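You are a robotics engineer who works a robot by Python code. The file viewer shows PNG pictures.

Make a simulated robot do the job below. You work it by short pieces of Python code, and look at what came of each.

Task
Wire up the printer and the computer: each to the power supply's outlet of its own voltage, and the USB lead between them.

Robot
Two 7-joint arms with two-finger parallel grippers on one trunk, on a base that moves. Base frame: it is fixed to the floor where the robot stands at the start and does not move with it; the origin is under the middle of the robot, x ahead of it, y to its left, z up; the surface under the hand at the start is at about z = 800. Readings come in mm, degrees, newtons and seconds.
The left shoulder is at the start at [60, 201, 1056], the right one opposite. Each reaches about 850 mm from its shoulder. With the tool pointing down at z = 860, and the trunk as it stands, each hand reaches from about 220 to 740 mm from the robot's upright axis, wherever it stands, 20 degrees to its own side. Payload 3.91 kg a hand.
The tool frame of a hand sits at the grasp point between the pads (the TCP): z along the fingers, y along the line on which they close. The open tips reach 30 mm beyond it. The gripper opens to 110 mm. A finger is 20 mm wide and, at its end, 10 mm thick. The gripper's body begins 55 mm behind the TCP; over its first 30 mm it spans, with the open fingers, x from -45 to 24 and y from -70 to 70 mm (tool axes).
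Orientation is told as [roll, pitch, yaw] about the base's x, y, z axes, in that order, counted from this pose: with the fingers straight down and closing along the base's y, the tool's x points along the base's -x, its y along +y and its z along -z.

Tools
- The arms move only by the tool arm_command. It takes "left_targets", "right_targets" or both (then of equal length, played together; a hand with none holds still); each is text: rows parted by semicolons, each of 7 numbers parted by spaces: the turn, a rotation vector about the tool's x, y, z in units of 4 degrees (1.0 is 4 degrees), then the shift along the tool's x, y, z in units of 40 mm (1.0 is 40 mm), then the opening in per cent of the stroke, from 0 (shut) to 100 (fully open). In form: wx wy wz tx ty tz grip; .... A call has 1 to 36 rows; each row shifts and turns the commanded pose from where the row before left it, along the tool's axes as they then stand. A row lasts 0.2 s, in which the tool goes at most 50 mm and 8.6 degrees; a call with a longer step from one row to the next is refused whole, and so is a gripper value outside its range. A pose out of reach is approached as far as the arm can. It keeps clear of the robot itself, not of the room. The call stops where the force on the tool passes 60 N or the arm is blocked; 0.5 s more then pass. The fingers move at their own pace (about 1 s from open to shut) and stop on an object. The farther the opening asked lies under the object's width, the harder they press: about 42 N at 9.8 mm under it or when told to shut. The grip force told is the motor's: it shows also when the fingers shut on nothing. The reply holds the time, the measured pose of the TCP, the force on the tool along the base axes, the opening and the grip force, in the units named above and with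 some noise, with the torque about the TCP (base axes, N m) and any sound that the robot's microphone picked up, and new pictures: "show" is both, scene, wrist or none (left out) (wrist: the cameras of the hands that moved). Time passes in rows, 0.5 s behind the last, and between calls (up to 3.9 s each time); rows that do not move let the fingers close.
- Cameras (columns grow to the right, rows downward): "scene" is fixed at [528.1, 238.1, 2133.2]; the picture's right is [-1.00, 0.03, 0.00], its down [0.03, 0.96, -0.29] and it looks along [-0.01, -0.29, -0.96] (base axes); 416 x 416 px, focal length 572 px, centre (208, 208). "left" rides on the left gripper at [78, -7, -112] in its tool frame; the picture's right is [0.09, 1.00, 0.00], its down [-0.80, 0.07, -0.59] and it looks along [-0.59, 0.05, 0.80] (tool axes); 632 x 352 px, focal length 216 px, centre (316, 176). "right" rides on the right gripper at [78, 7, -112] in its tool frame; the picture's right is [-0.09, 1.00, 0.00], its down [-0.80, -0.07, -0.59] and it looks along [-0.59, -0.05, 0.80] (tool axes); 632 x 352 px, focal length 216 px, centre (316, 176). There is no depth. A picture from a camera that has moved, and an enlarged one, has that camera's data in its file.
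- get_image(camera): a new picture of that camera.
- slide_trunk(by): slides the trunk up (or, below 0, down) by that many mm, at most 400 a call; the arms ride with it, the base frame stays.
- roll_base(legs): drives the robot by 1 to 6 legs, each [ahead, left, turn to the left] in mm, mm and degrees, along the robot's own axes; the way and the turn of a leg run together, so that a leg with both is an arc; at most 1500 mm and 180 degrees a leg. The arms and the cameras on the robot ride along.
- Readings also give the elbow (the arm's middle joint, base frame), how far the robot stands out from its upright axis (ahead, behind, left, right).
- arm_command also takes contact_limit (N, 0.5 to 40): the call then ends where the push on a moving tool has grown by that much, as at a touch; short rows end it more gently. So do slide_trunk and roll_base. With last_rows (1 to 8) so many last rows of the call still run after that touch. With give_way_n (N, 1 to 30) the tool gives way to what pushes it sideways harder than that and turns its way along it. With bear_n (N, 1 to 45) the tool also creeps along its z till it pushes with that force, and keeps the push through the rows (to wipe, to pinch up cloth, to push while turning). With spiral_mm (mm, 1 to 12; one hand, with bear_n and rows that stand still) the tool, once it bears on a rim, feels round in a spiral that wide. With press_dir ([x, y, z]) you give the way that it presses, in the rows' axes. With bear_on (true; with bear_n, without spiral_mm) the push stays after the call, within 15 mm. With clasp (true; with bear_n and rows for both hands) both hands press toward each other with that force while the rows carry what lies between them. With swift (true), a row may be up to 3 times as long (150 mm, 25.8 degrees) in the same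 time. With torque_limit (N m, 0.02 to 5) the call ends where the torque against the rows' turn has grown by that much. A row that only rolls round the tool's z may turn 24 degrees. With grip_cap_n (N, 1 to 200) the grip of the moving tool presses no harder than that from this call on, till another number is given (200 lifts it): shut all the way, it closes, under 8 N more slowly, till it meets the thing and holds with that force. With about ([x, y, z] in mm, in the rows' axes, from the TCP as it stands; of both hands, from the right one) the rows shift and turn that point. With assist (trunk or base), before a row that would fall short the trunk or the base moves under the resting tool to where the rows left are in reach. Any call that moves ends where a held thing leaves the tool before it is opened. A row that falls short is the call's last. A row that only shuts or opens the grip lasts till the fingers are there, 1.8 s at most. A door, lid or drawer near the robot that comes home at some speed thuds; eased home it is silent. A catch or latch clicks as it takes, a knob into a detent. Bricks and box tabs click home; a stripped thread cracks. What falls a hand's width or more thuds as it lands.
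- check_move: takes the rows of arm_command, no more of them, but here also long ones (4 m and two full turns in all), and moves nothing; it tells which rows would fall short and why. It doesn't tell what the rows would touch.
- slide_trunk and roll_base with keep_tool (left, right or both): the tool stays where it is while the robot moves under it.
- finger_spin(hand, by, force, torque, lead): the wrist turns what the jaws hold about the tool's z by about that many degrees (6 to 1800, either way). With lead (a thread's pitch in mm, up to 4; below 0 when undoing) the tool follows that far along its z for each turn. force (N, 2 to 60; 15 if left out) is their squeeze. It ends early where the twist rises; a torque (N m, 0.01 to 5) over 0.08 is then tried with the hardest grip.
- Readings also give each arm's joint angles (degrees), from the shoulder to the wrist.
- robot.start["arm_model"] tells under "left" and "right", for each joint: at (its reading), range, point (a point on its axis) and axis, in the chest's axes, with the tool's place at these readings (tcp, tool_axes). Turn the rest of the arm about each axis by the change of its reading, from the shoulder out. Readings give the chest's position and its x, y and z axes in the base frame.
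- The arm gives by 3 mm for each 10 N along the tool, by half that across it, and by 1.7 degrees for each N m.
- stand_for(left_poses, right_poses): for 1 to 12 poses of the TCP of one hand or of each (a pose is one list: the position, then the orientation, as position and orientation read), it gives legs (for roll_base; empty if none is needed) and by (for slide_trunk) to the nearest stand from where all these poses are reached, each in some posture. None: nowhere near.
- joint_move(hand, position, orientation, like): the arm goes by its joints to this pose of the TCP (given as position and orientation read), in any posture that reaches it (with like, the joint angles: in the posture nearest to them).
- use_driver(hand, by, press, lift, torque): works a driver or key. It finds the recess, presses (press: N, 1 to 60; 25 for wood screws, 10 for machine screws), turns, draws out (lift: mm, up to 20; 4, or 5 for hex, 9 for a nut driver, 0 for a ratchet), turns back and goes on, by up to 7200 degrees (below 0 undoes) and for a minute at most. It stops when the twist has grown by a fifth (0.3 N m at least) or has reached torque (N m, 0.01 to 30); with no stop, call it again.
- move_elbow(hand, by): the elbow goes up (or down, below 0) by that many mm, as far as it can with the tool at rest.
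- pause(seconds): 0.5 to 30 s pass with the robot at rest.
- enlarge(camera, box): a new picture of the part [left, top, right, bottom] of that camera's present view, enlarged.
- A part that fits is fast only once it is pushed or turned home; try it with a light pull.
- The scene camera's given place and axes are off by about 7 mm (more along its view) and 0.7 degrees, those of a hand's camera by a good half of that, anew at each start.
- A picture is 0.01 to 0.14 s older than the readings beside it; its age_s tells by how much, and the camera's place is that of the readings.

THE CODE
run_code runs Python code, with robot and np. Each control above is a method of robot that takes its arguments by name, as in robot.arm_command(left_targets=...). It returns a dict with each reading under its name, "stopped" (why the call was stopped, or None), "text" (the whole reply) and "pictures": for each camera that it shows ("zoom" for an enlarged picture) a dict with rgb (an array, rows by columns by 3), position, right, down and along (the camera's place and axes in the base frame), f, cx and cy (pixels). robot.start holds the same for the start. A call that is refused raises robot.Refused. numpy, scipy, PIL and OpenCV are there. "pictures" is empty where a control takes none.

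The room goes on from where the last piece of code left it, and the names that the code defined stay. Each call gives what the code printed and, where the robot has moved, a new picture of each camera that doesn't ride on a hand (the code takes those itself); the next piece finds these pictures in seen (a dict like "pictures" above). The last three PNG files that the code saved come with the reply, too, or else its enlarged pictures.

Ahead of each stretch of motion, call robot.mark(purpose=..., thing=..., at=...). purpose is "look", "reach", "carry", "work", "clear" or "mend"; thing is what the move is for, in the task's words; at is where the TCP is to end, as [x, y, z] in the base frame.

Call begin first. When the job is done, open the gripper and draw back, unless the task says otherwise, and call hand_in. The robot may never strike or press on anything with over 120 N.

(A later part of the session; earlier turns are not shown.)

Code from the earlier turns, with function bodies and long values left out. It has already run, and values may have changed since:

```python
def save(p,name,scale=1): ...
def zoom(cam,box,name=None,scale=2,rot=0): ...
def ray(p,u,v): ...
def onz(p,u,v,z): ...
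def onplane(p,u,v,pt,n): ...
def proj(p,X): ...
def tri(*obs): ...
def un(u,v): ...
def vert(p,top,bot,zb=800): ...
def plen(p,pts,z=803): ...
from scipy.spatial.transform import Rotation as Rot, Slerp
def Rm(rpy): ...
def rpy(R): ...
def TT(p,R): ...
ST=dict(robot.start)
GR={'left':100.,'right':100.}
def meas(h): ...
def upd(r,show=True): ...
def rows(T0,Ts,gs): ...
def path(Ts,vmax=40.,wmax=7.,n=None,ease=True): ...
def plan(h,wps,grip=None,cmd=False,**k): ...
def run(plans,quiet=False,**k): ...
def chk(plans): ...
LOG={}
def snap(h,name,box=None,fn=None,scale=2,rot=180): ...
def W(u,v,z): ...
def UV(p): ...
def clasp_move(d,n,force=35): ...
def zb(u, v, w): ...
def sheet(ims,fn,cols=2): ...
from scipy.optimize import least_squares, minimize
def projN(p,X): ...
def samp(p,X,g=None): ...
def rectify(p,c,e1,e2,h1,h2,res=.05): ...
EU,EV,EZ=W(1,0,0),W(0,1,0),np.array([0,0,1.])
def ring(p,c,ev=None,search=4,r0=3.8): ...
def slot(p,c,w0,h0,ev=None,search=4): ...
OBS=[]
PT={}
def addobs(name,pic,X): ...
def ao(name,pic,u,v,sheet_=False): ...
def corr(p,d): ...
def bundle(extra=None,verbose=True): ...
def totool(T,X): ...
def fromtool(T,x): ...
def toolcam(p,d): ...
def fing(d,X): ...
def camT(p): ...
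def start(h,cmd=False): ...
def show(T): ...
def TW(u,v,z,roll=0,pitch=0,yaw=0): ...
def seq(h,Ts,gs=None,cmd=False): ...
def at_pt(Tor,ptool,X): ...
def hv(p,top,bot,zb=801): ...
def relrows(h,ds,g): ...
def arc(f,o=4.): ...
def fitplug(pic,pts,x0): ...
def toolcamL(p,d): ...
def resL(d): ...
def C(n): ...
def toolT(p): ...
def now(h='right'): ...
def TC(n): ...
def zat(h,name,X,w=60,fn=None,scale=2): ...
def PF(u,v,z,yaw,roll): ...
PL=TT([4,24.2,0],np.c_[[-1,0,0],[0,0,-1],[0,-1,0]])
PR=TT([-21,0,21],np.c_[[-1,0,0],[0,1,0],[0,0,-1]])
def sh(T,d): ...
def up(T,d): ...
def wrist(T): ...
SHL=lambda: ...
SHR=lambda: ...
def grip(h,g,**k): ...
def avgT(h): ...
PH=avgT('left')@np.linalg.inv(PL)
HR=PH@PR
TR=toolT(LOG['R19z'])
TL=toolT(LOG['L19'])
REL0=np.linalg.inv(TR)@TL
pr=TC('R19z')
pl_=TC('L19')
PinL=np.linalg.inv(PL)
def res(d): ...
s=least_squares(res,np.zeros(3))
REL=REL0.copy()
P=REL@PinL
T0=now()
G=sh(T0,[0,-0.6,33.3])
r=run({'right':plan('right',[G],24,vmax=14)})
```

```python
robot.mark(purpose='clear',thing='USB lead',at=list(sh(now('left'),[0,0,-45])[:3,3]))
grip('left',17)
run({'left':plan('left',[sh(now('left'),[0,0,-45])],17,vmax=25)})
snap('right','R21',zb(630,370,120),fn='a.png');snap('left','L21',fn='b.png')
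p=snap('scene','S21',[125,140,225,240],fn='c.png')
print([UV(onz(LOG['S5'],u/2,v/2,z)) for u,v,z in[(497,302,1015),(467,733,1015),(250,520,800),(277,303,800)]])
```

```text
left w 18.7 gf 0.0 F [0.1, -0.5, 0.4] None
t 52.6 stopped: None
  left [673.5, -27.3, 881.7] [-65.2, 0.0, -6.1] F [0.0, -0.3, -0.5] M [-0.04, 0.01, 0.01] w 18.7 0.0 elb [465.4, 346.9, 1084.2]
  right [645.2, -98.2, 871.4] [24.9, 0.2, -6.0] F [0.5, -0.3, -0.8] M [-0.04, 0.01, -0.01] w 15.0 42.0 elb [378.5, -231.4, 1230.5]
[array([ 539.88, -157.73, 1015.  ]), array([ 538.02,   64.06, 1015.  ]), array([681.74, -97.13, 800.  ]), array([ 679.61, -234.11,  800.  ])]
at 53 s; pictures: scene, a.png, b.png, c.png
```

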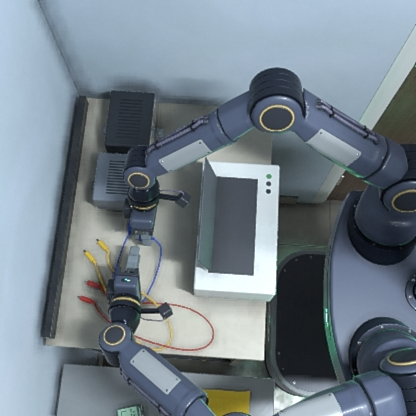

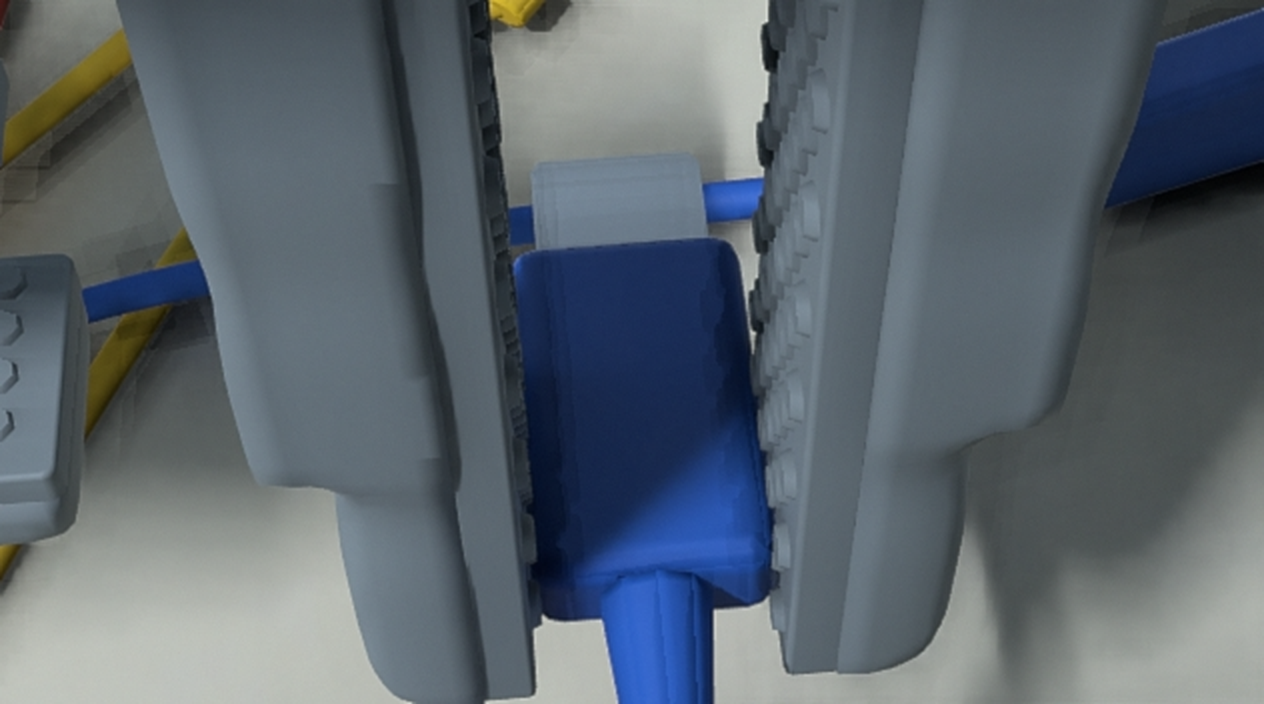

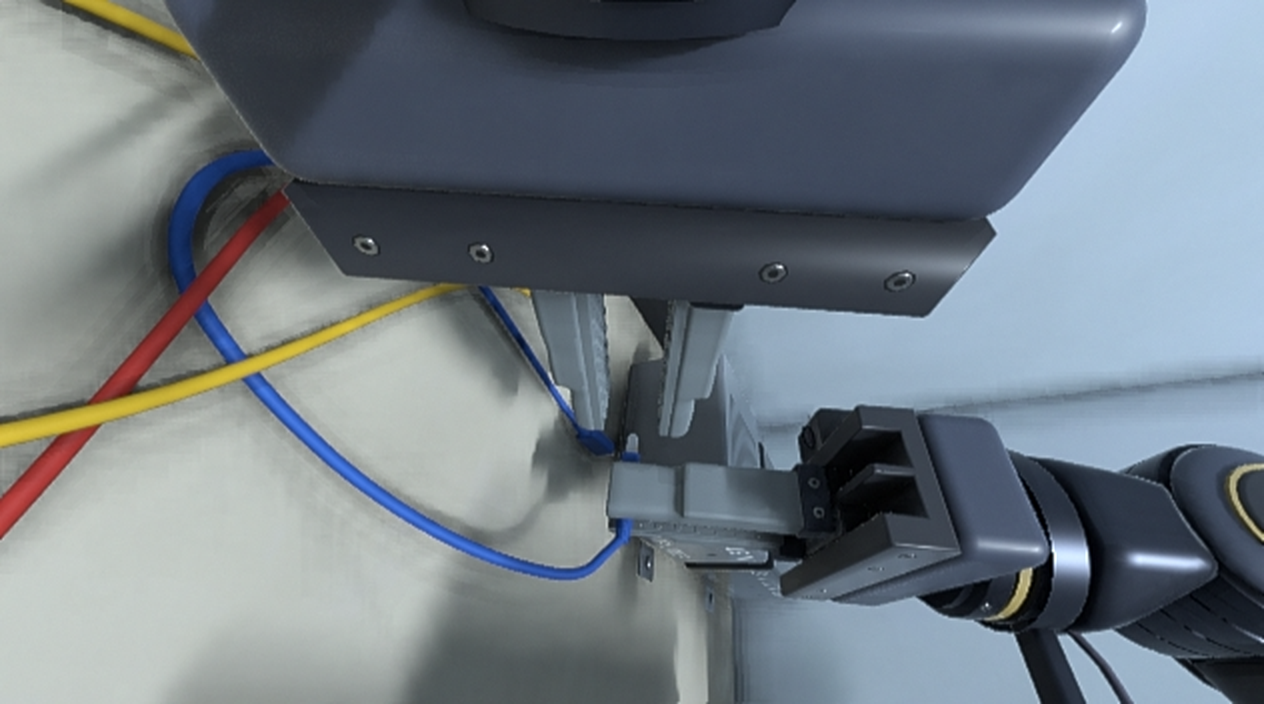

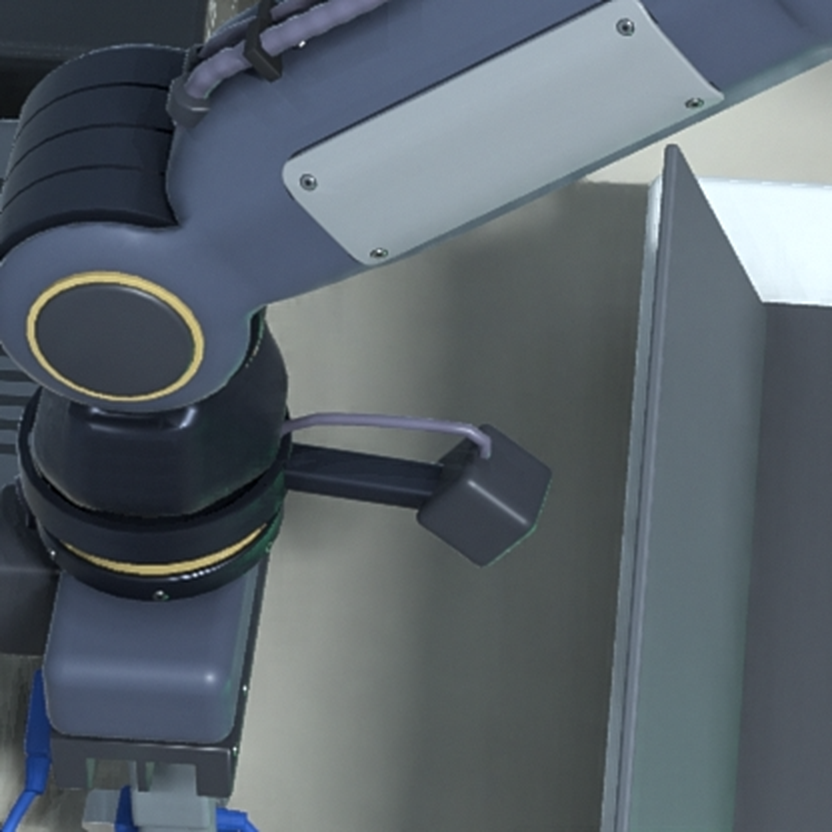

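```python
p=TC('R21')
print('tip',[onplane(p,*un(u,v),[0,0,20],[0,0,1]) for u,v in[(532,165),(697,153)]],'shoulder',[onplane(p,*un(u,v),[0,0,17.3],[0,0,1]) for u,v in[(528,253),(722,238)]],'rear',[onplane(p,*un(u,v),[0,0,17.3],[0,0,1]) for u,v in[(560,568),(755,552)]])
snap('left','L21z',zb(632,480,110),fn='b.png')
for n,pic in(('pc19','R6pc19'),('pcusb','R6usb')):
    uv=[o[2] for o in OBS if o[0]==n][0];PT[n]=onplane(C(pic),*uv,W(664.6,0,0),EU);print(n,UV(PT[n]))
TIP=np.array([-29.,0,21])
G=at_pt(TW(0,0,0),TIP,PT['pcusb']-5*EU);print(show(G))
robot.mark(purpose='carry',thing='USB lead',at=list(G[:3,3]))
run({'right':plan('right',[TW(636,-62,868,16),TW(632,-105,863,4),G],0,vmax=25,wmax=5)});print(show(now()))
snap('right','R22',zb(630,350,100),fn='a.png');zat('left','L22',PT['pcusb'],60,fn='c.png');
```

```text
tip [array([-27.78,   5.52,  20.  ]), array([-27.73,  -6.43,  20.  ])] shoulder [array([-17.94,   6.25,  17.3 ]), array([-17.93,  -7.12,  17.3 ])] rear [array([ 6.56,  5.7 , 17.3 ]), array([ 6.59, -6.5 , 17.3 ])]
pc19 [ 664.6  -183.87  839.7 ]
pcusb [ 664.6  -127.71  839.93]
uvz [ 630.6  -127.71  860.93] rpy [0. 0. 0.]
t 54.7 stopped: None
  left [673.3, -27.5, 881.4] [-65.1, 0.0, -6.1] F [-0.1, 0.3, 0.0] M [0.0, -0.01, -0.01] w 18.7 0.0 elb [470.1, 344.0, 1084.1]
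  right [612.7, -195.2, 860.9] [0.2, 0.0, -6.3] F [0.2, 0.2, -0.1] M [0.03, -0.03, 0.0] w 15.0 42.2 elb [363.3, -199.5, 1260.4]
uvz [ 628.51 -129.04  860.07] rpy [ 0.16 -0.06 -0.45]
at 55 s; pictures: scene, b.png, a.png, c.png
```

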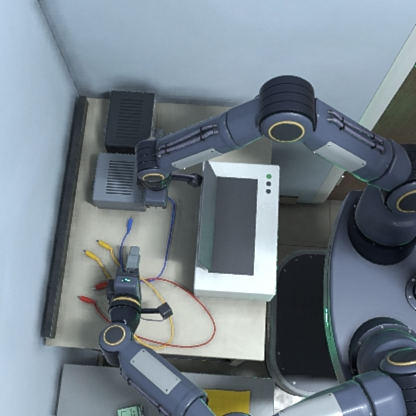

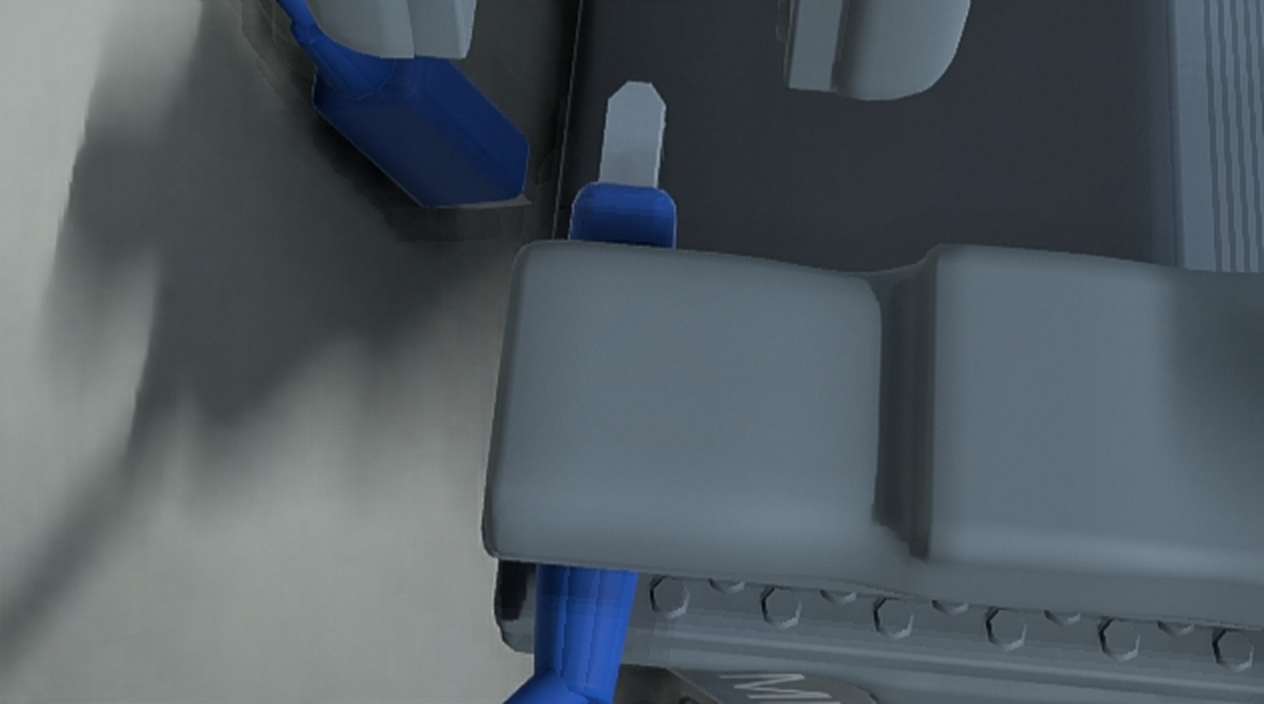

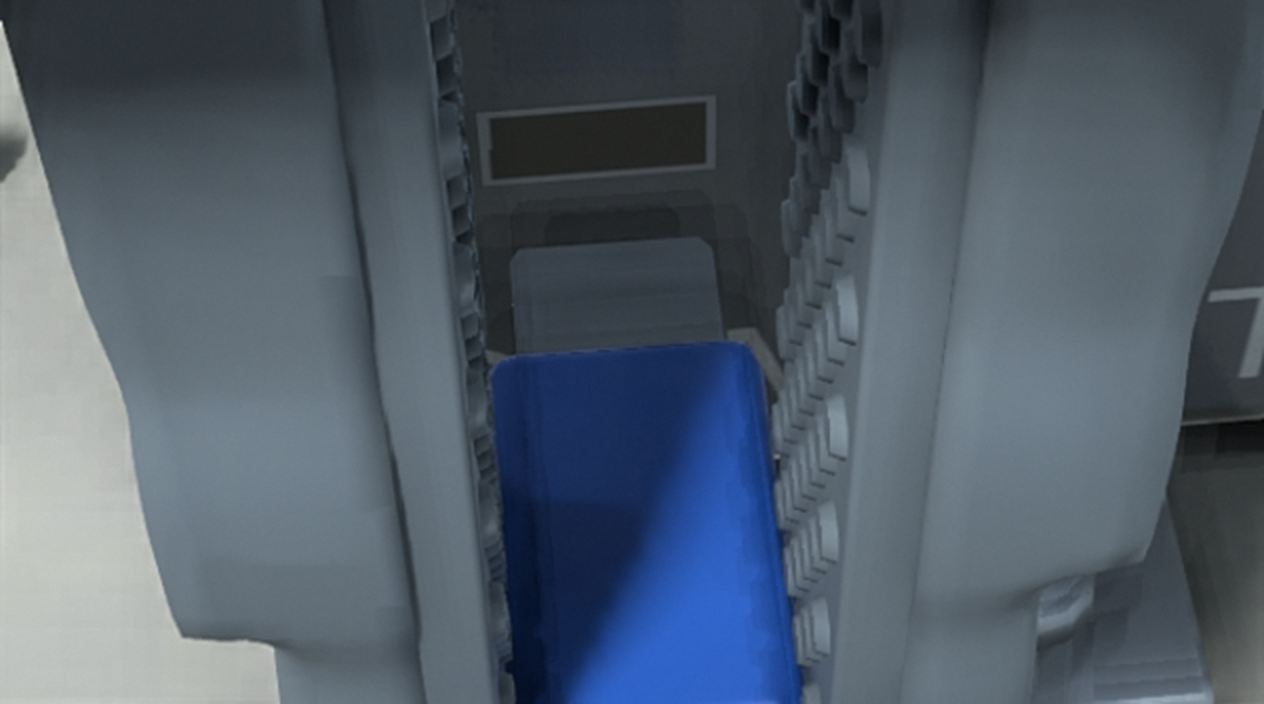

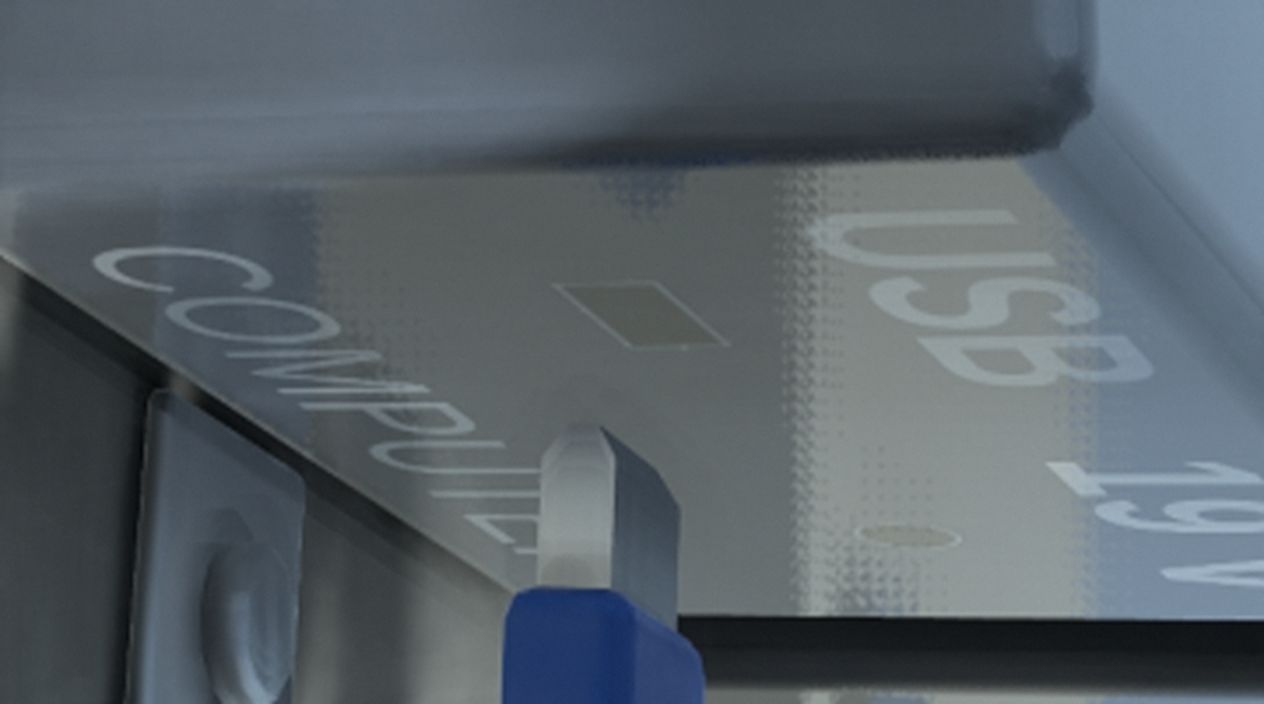

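```python
a,b=C('R22'),C('L22')
port,e1=tri((a,*un(597,141)),(b,*un(641,315)));tip,e2=tri((a,*un(608,244)),(b,*un(630,451)))
print(UV(port),e1,UV(tip),e2,'diff',UV(port-tip)+[0,0,1])
T=toolT(LOG['R22']);print('tip in tool',totool(T,tip),'port in tool',totool(T,port))
print('port corners',[UV(onplane(a,*un(u,v),port,EU)) for u,v in[(477,114),(716,96),(716,167),(483,186)]])
print('tip corners',[UV(onz(a,*un(u,v),tip[2])) for u,v in[(511,253),(706,237)]],[UV(onz(a,*un(u,v),tip[2]+1.25)) for u,v in[(511,265),(516,353),(712,252),(722,338)]])
print('pitch check',[UV(onplane(b,*un(u,v),tip+6*EV,EV)) for u,v in[(541,470),(538,585),(615,468),(611,586)]])
```

```text
[ 665.64 -129.59  840.24] [0.8067449605578334, 0.8067449605578055] [ 657.93 -129.58  839.67] [0.8669362219816374, 0.8669362219817361] diff [ 7.7  -0.01  1.57]
tip in tool [-29.4   -0.37  20.43] port in tool [-37.11  -0.32  19.87]
port corners [array([ 665.64, -122.31,  842.43]), array([ 665.64, -137.04,  842.29]), array([ 665.64, -137.09,  835.57]), array([ 665.64, -122.26,  835.6 ])]
tip corners [array([ 656.76, -123.65,  839.67]), array([ 656.72, -135.44,  839.67])] [array([ 654.84, -123.59,  840.92]), array([ 648.31, -123.44,  840.92]), array([ 654.54, -135.56,  840.92]), array([ 648.12, -135.42,  840.92])]
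pitch check [array([ 656.22, -123.58,  836.91]), array([ 650.06, -123.58,  836.92]), array([ 656.31, -123.58,  841.43]), array([ 650.03, -123.58,  841.32])]
at 55 s; pictures: none, as the robot has not moved
```

```python
T0=now();Rz=Rot.from_euler('z',0.35,degrees=True).as_matrix();TIP=np.array([-29.4,-.3,21.4])
tp=fromtool(T0,TIP);Tr=T0.copy();Tr[:3,:3]=Rz@T0[:3,:3]
Ts=[at_pt(Tr,TIP,tp+W(d,0,dz)) for d,dz in[(2,1.2),(4.5,1.5),(7,1.5),(9,1.5),(11,1.5),(13,1.5),(15,1.5),(17,1.5),(19,1.5)]]
robot.mark(purpose='work',thing='USB lead',at=list(Ts[-2][:3,3]))
u0=UV(ST['right_position'])
r=run({'right':(T0,Ts,[0]*len(Ts))},contact_limit=10);print(UV(ST['right_position'])-u0);print([l for l in r['text'].split('\n') if not l.startswith(('left_','right_','chest','trunk','robot','stands'))])
snap('right','R23',zb(630,350,100),fn='a.png');zat('left','L23',PT['pcusb'],60,fn='c.png');
```

```text
t 57.1 stopped: stopped in row 9 (right hand): the force on the tool changed by as much as was asked; the commanded pose now lies on the row's line, as far along as the tool got
  left [673.7, -27.5, 881.3] [-65.1, 0.0, -6.1] F [0.6, -0.6, 0.2] M [-0.01, 0.0, 0.01] w 18.7 0.1 elb [470.1, 344.0, 1084.1]
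  right [628.2, -196.8, 862.6] [0.5, 0.0, -5.8] F [2.4, 0.6, 0.3] M [0.04, 0.01, -0.02] w 15.0 42.2 elb [371.9, -201.1, 1247.7]
[15.58  0.03  1.7 ]
['clock: 57.1', "right joints allow a turn about the tool's z of: [200.0, -200.0]", "stopped in row 9 (right hand): the force on the tool changed by as much as was asked; the commanded pose now lies on the row's line, as far along as the tool got"]
at 57 s; pictures: scene, a.png, c.png
```

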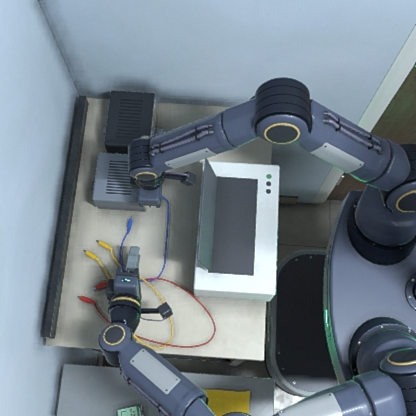

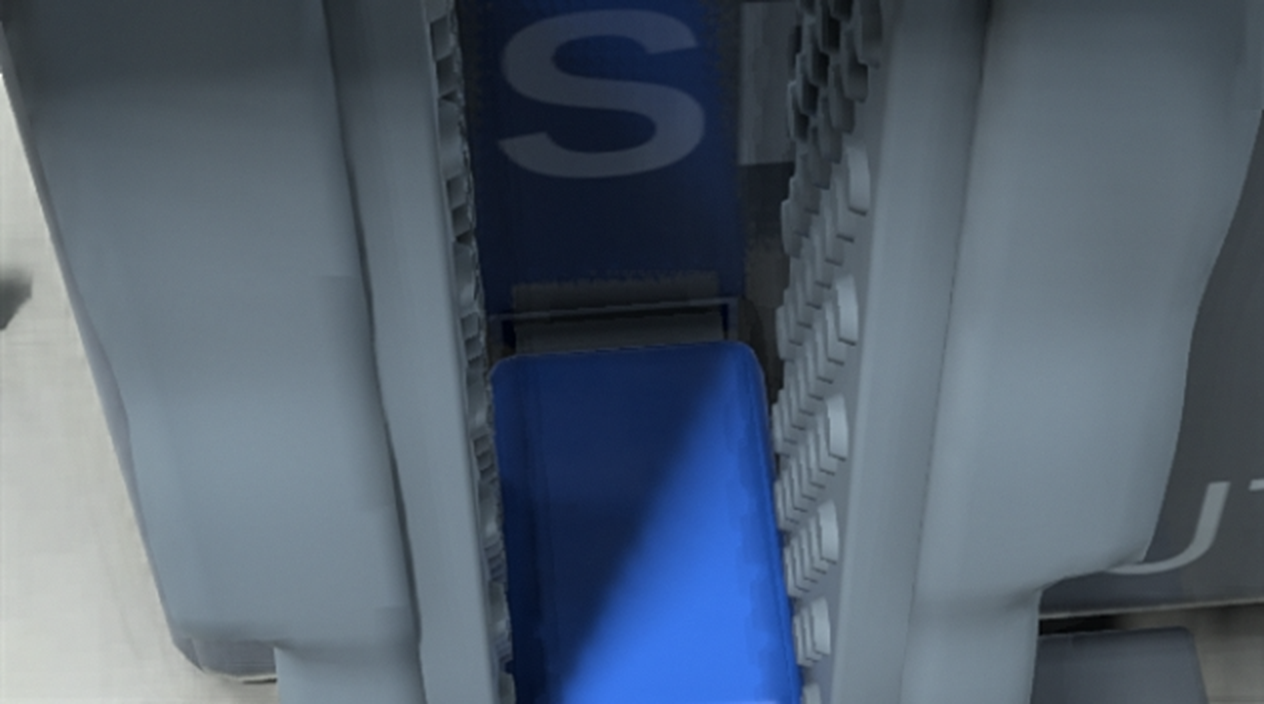

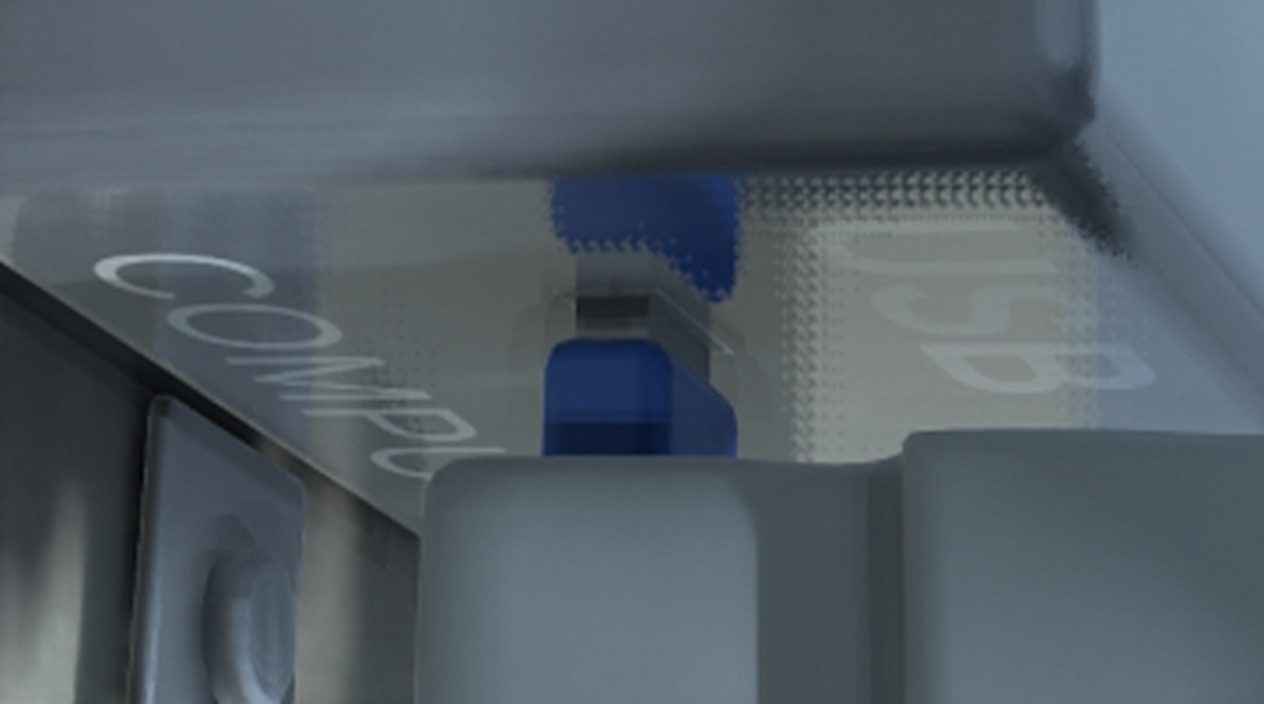

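```python
def extra(r): return [l for l in r['text'].split('\n') if not l.startswith(('left_','right_','chest','trunk','robot','stands','clock')) and 'joints allow' not in l]
def press(h,force,n,d=[-1,0,0],**k):
    u0=UV(ST[h+'_position'])
    r=robot.arm_command(**{h+'_targets':';'.join(['0 0 0 0 0 0 %g'%GR[h]]*n)},bear_n=force,press_dir=list(map(float,d)),**k);upd(r,False)
    print('moved',UV(ST[h+'_position'])-u0,'F',UV(ST[h+'_contact_force']),'mean',r.get(h+'_mean force'),'M',ST[h+'_wrist_torque'],extra(r));return r
robot.mark(purpose='work',thing='USB lead',at=list(np.array(ST['right_position'])+2*EU))
press('right',20,5)
snap('right','R24',zb(630,350,100),fn='a.png');zat('left','L24',PT['pcusb'],60,fn='c.png');
```

```text
moved [2.16 0.53 0.4 ] F [-22.73   1.03   7.3 ] mean [-12.98, 2.34, 4.2] M [0.08, 0.35, -0.05] ['heard: snap']
at 58 s; pictures: scene, a.png, c.png
```

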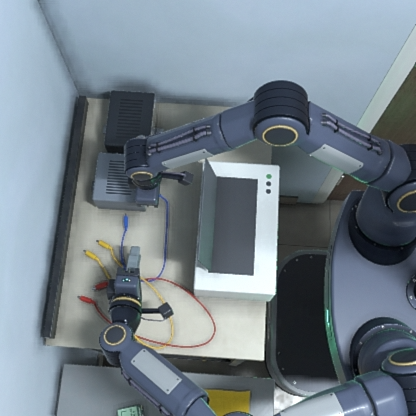

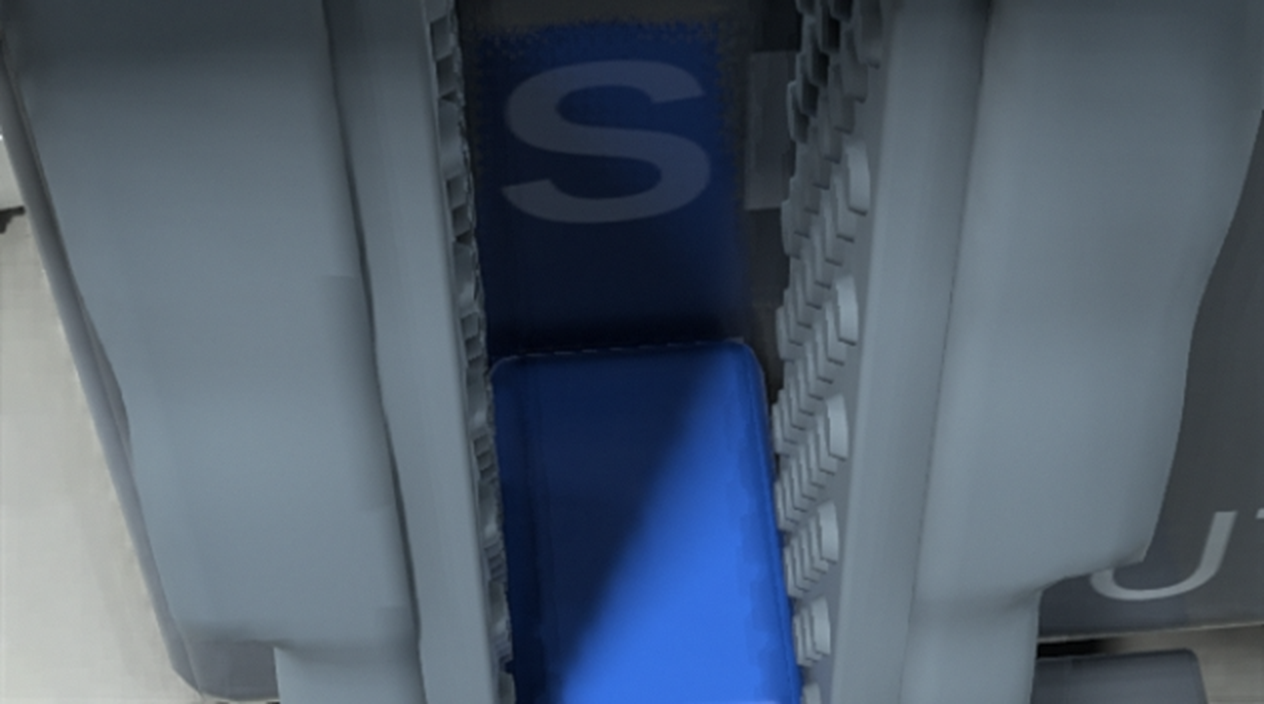

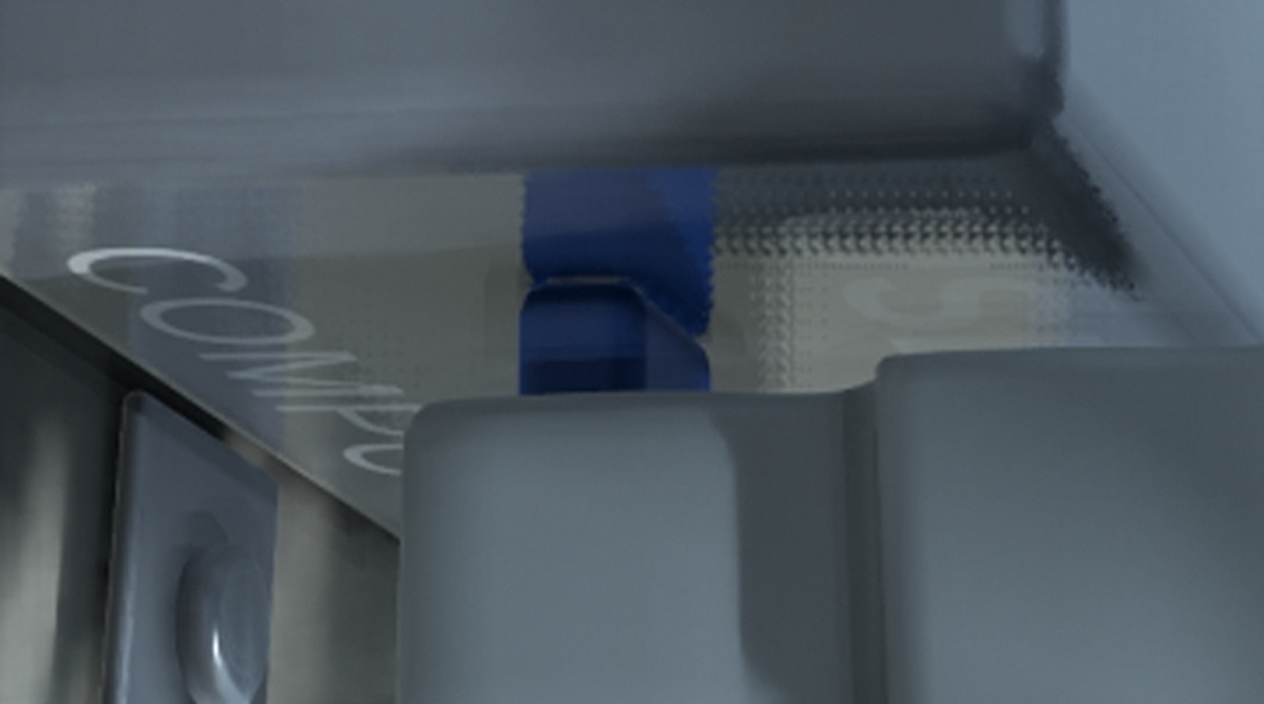

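```python
press('right',4,6,d=[1,0,0])
zat('left','L25',PT['pcusb'],60,fn='c.png');snap('scene','S25',[70,200,220,350],fn='a.png');snap('left','L25f',fn='b.png');
```

```text
moved [-4.02 -0.02 -2.8 ] F [4.66 0.59 0.1 ] mean [0.14, 0.58, 1.43] M [-0.01, -0.08, 0.0] []
at 60 s; pictures: scene, c.png, a.png, b.png
```

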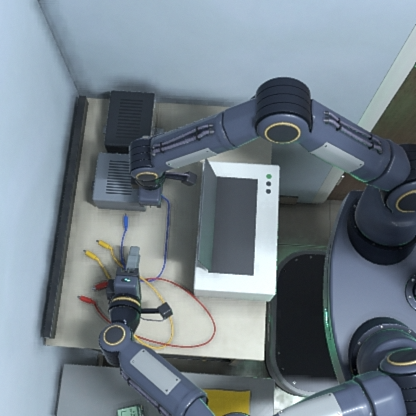

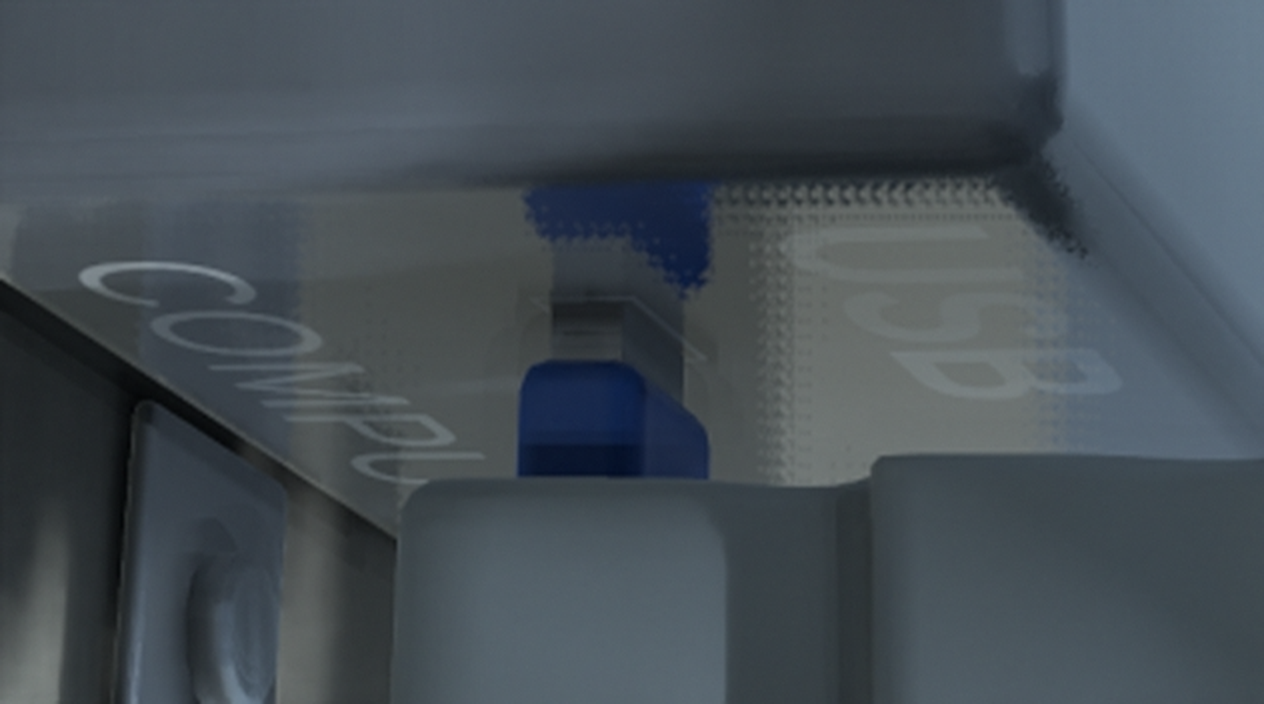

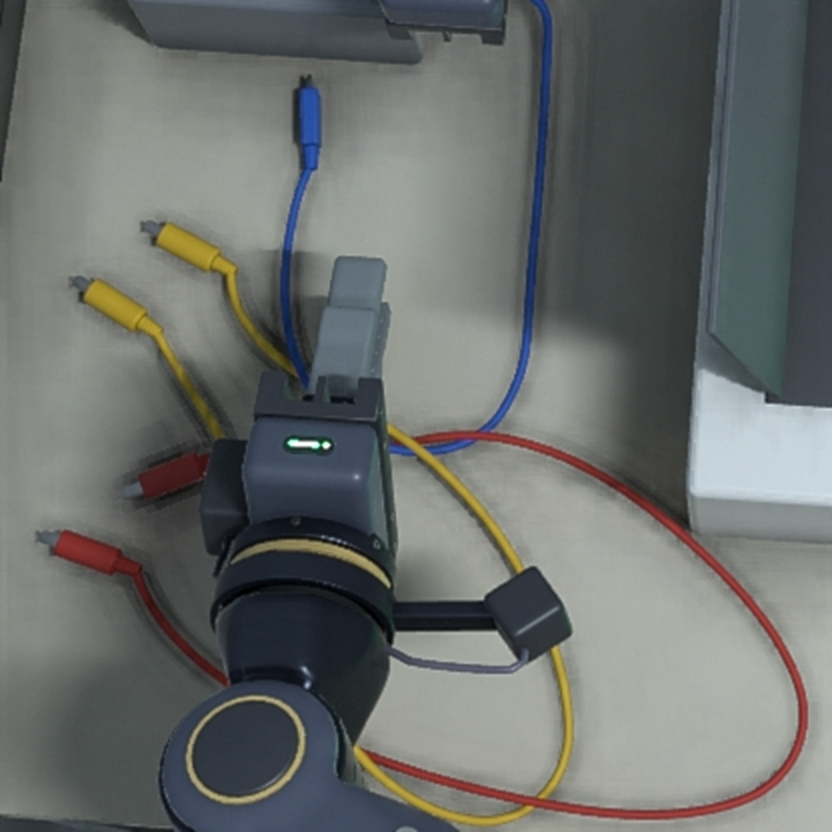

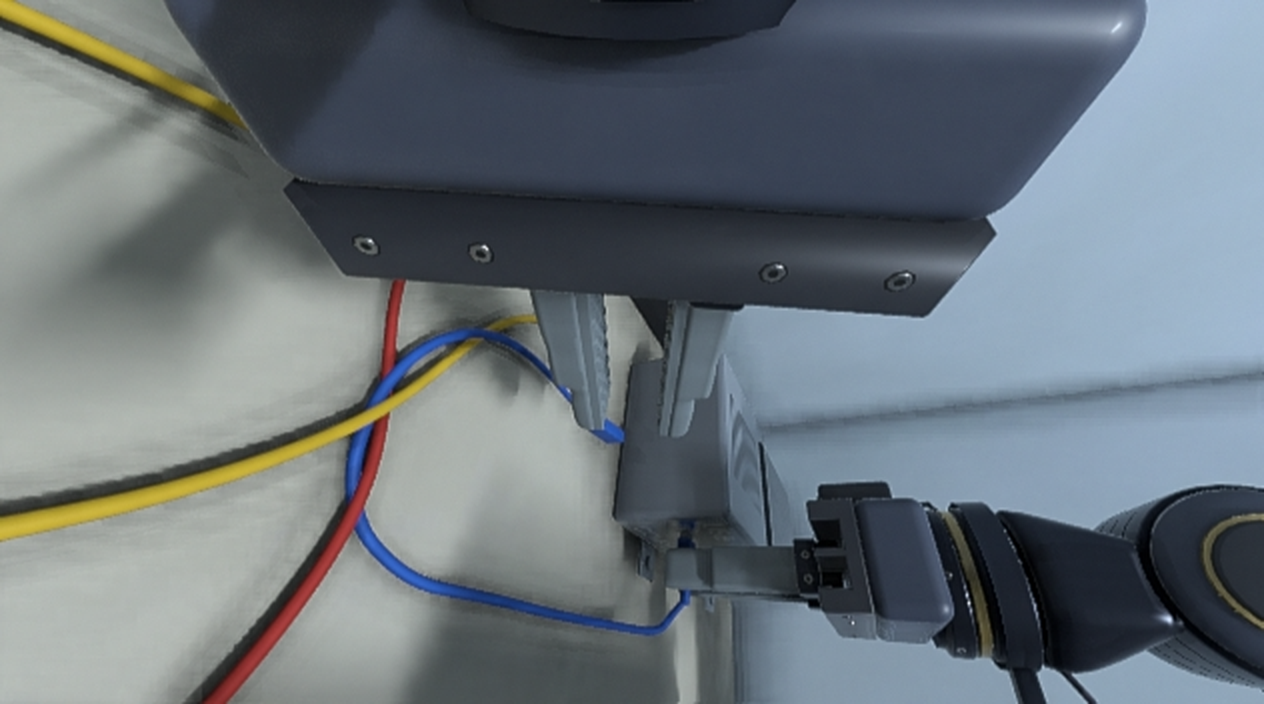

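```python
robot.mark(purpose='work',thing='USB lead',at=list(np.array(ST['right_position'])+3.5*EU))
press('right',20,7)
def step(h,dtool,n=1,still=2):
    u0=UV(ST[h+'_position']);d=np.array(dtool,float)/40/n
    r=robot.arm_command(**{h+'_targets':';'.join(['0 0 0 %.5f %.5f %.5f %g'%(*d,GR[h])]*n+['0 0 0 0 0 0 %g'%GR[h]]*still)});upd(r,False)
    f=UV(r.get(h+'_mean force') or ST[h+'_contact_force'])
    print('moved',UV(ST[h+'_position'])-u0,'F',UV(ST[h+'_contact_force']),'mean',f,extra(r));return f
zat('left','L26',PT['pcusb'],60,fn='a.png')
f=step('right',[2.5,0,0],2)
zat('left','L27',PT['pcusb'],60,fn='b.png');
```

```text
moved [ 4.54 -0.13  2.7 ] F [-19.75   1.34   7.  ] mean [-14.31, 2.39, 4.59] M [0.06, 0.3, -0.06] []
moved [-0.2  -0.02 -0.2 ] F [-15.48   0.89   5.6 ] mean [-14.76   0.96   5.27] []
at 62 s; pictures: scene, a.png, b.png
```

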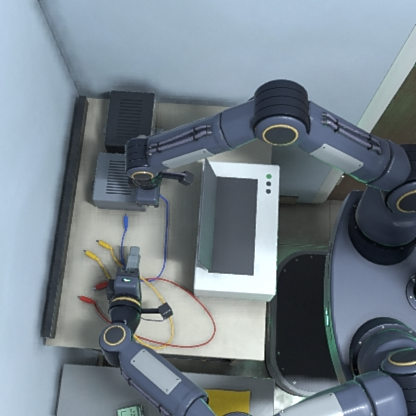

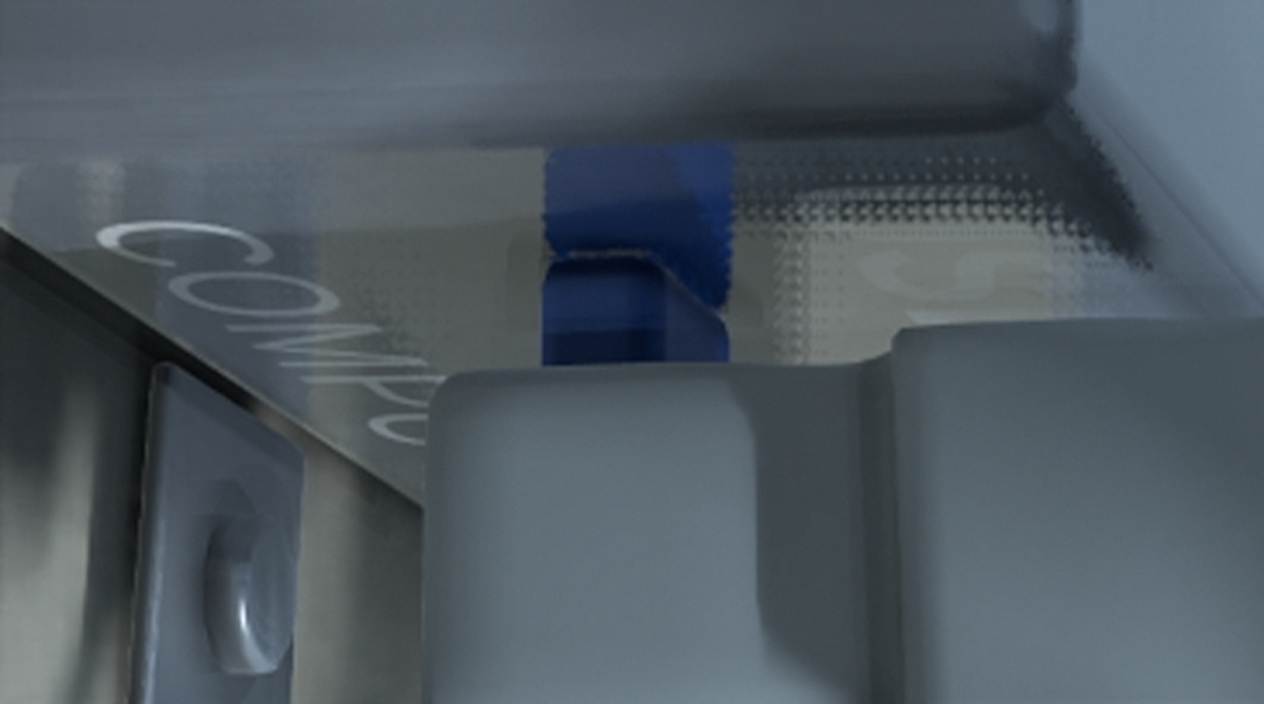

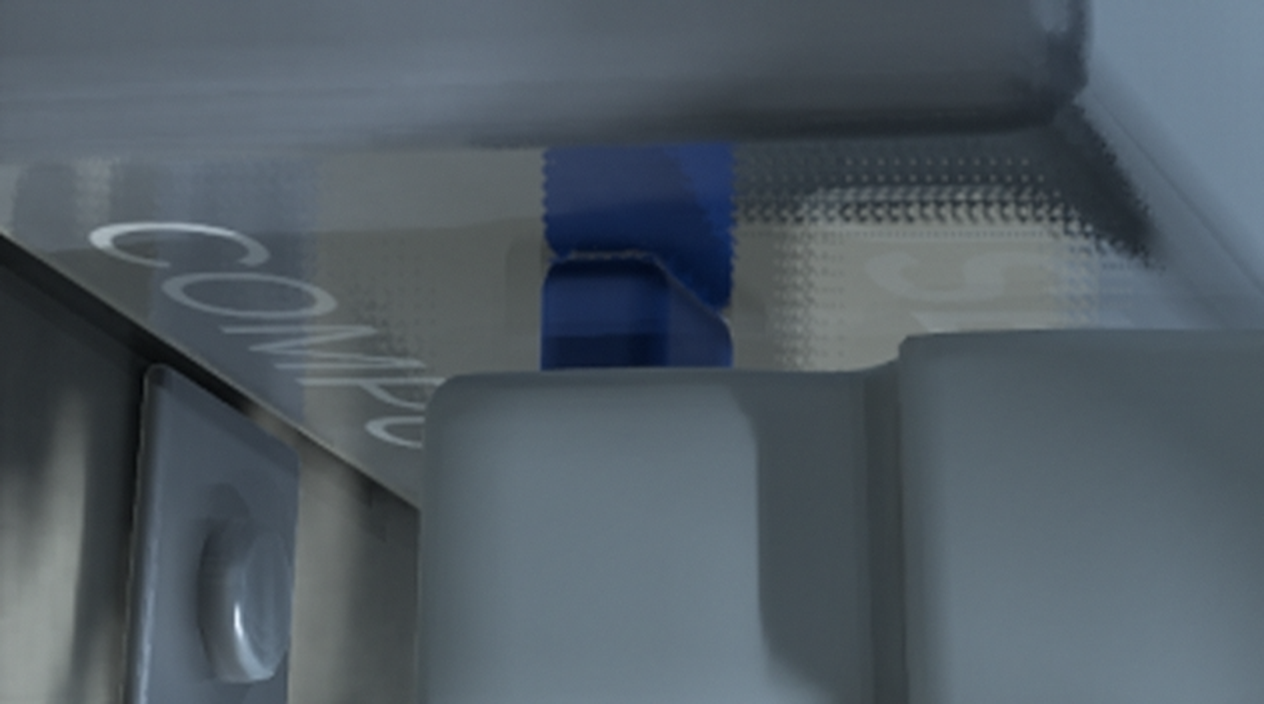

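```python
f=step('right',[6,0,0],3);ims=[zat('left','L28',PT['pcusb'],60)['rgb'][::-1,::-1]]
for i in range(3):
    if f[0]>2.2: break
    f=step('right',[float(np.clip((3-f[0])/2.3,.4,2.5)),0,0],1);ims.append(zat('left','L28',PT['pcusb'],60)['rgb'][::-1,::-1])
sheet(ims,'a.png')
```

```text
moved [-0.55 -1.47 -0.7 ] F [-0.3  -0.03  1.8 ] mean [-0.38  0.4   2.23] []
moved [-0.1  -0.01 -0.1 ] F [2.43 0.76 2.1 ] mean [1.96 0.41 1.45] []
moved [-0.1  -0.01  0.  ] F [ 6.44 -0.03 -1.  ] mean [ 4.53  0.48 -0.11] []
at 65 s; pictures: scene, a.png
```

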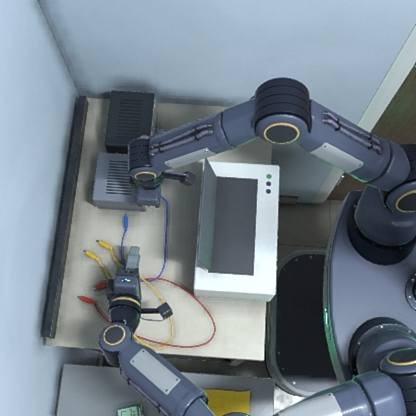

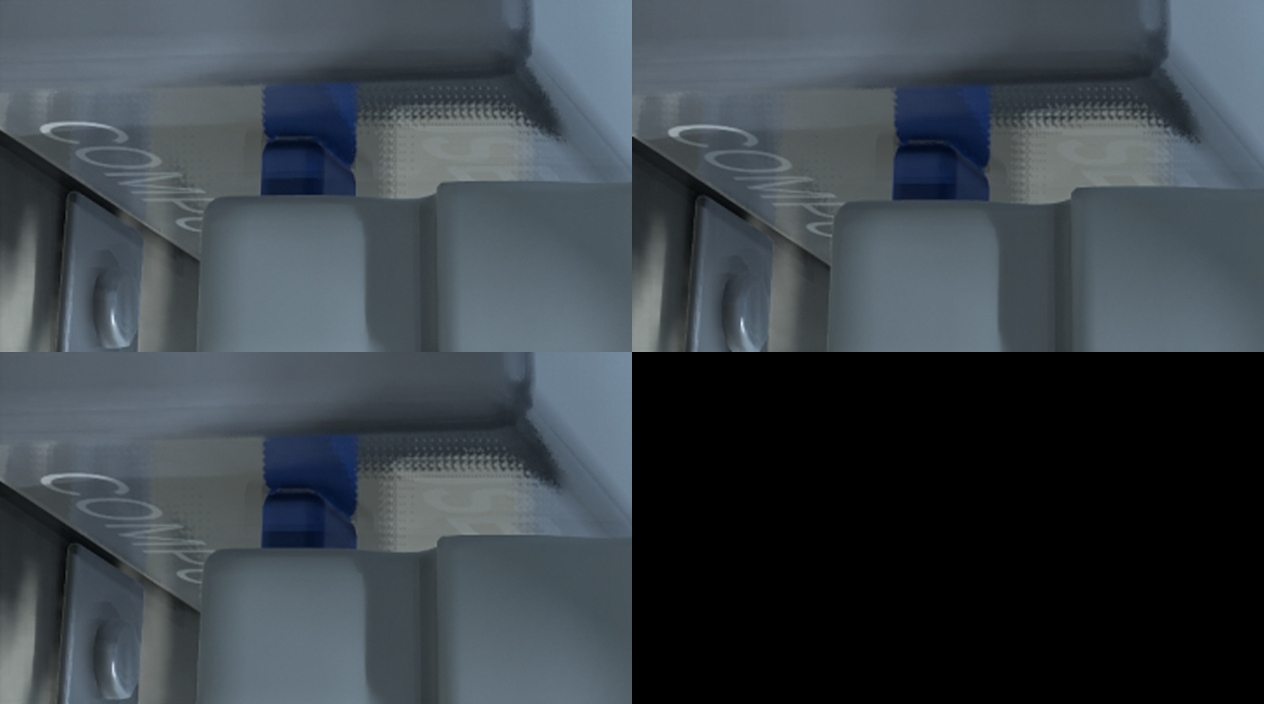

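```python
robot.mark(purpose='clear',thing='USB lead',at=list(W(655,-110,925)))
r=robot.arm_command(right_targets='0 0 0 -0.06 0 0 0;0 0 0 0 0 0 25');GR['right']=25.;upd(r)
snap('right','R29',zb(630,370,120),fn='a.png')
pl={'right':plan('right',[TW(640,-129,890),TW(657,-112,925)],25,n=12),'left':plan('left',[TW(640,90,925,-50,0,0),TW(520,230,985,-15,0,-10)],17,n=12)}
chk(pl);run(pl)
snap('right','R30',fn='b.png');snap('scene','S30',[65,200,225,360],fn='c.png');
```

```text
t 65.6 stopped: None
  left [674.0, -28.5, 881.1] [-65.1, 0.0, -6.1] F [-0.5, 0.0, 0.5] M [0.01, 0.01, -0.01] w 18.7 0.1 elb [470.8, 345.3, 1085.9]
  right [629.7, -198.3, 862.1] [0.6, -0.2, -5.8] F [-1.0, 0.6, 1.1] M [0.01, 0.04, 0.01] w 27.6 0.0 elb [374.6, -202.3, 1247.8]
every row is in reach
t 68.4 stopped: None
  left [539.3, 174.6, 985.3] [-15.0, 0.1, -16.0] F [0.4, 0.1, -0.8] M [-0.01, 0.04, 0.02] w 18.7 0.1 elb [316.4, 374.5, 1326.8]
  right [645.0, -180.8, 923.5] [0.0, 0.4, -6.0] F [0.2, -0.8, -0.2] M [-0.01, -0.02, 0.01] w 27.6 0.1 elb [362.1, -189.4, 1268.1]
at 68 s; pictures: scene, a.png, b.png, c.png
```

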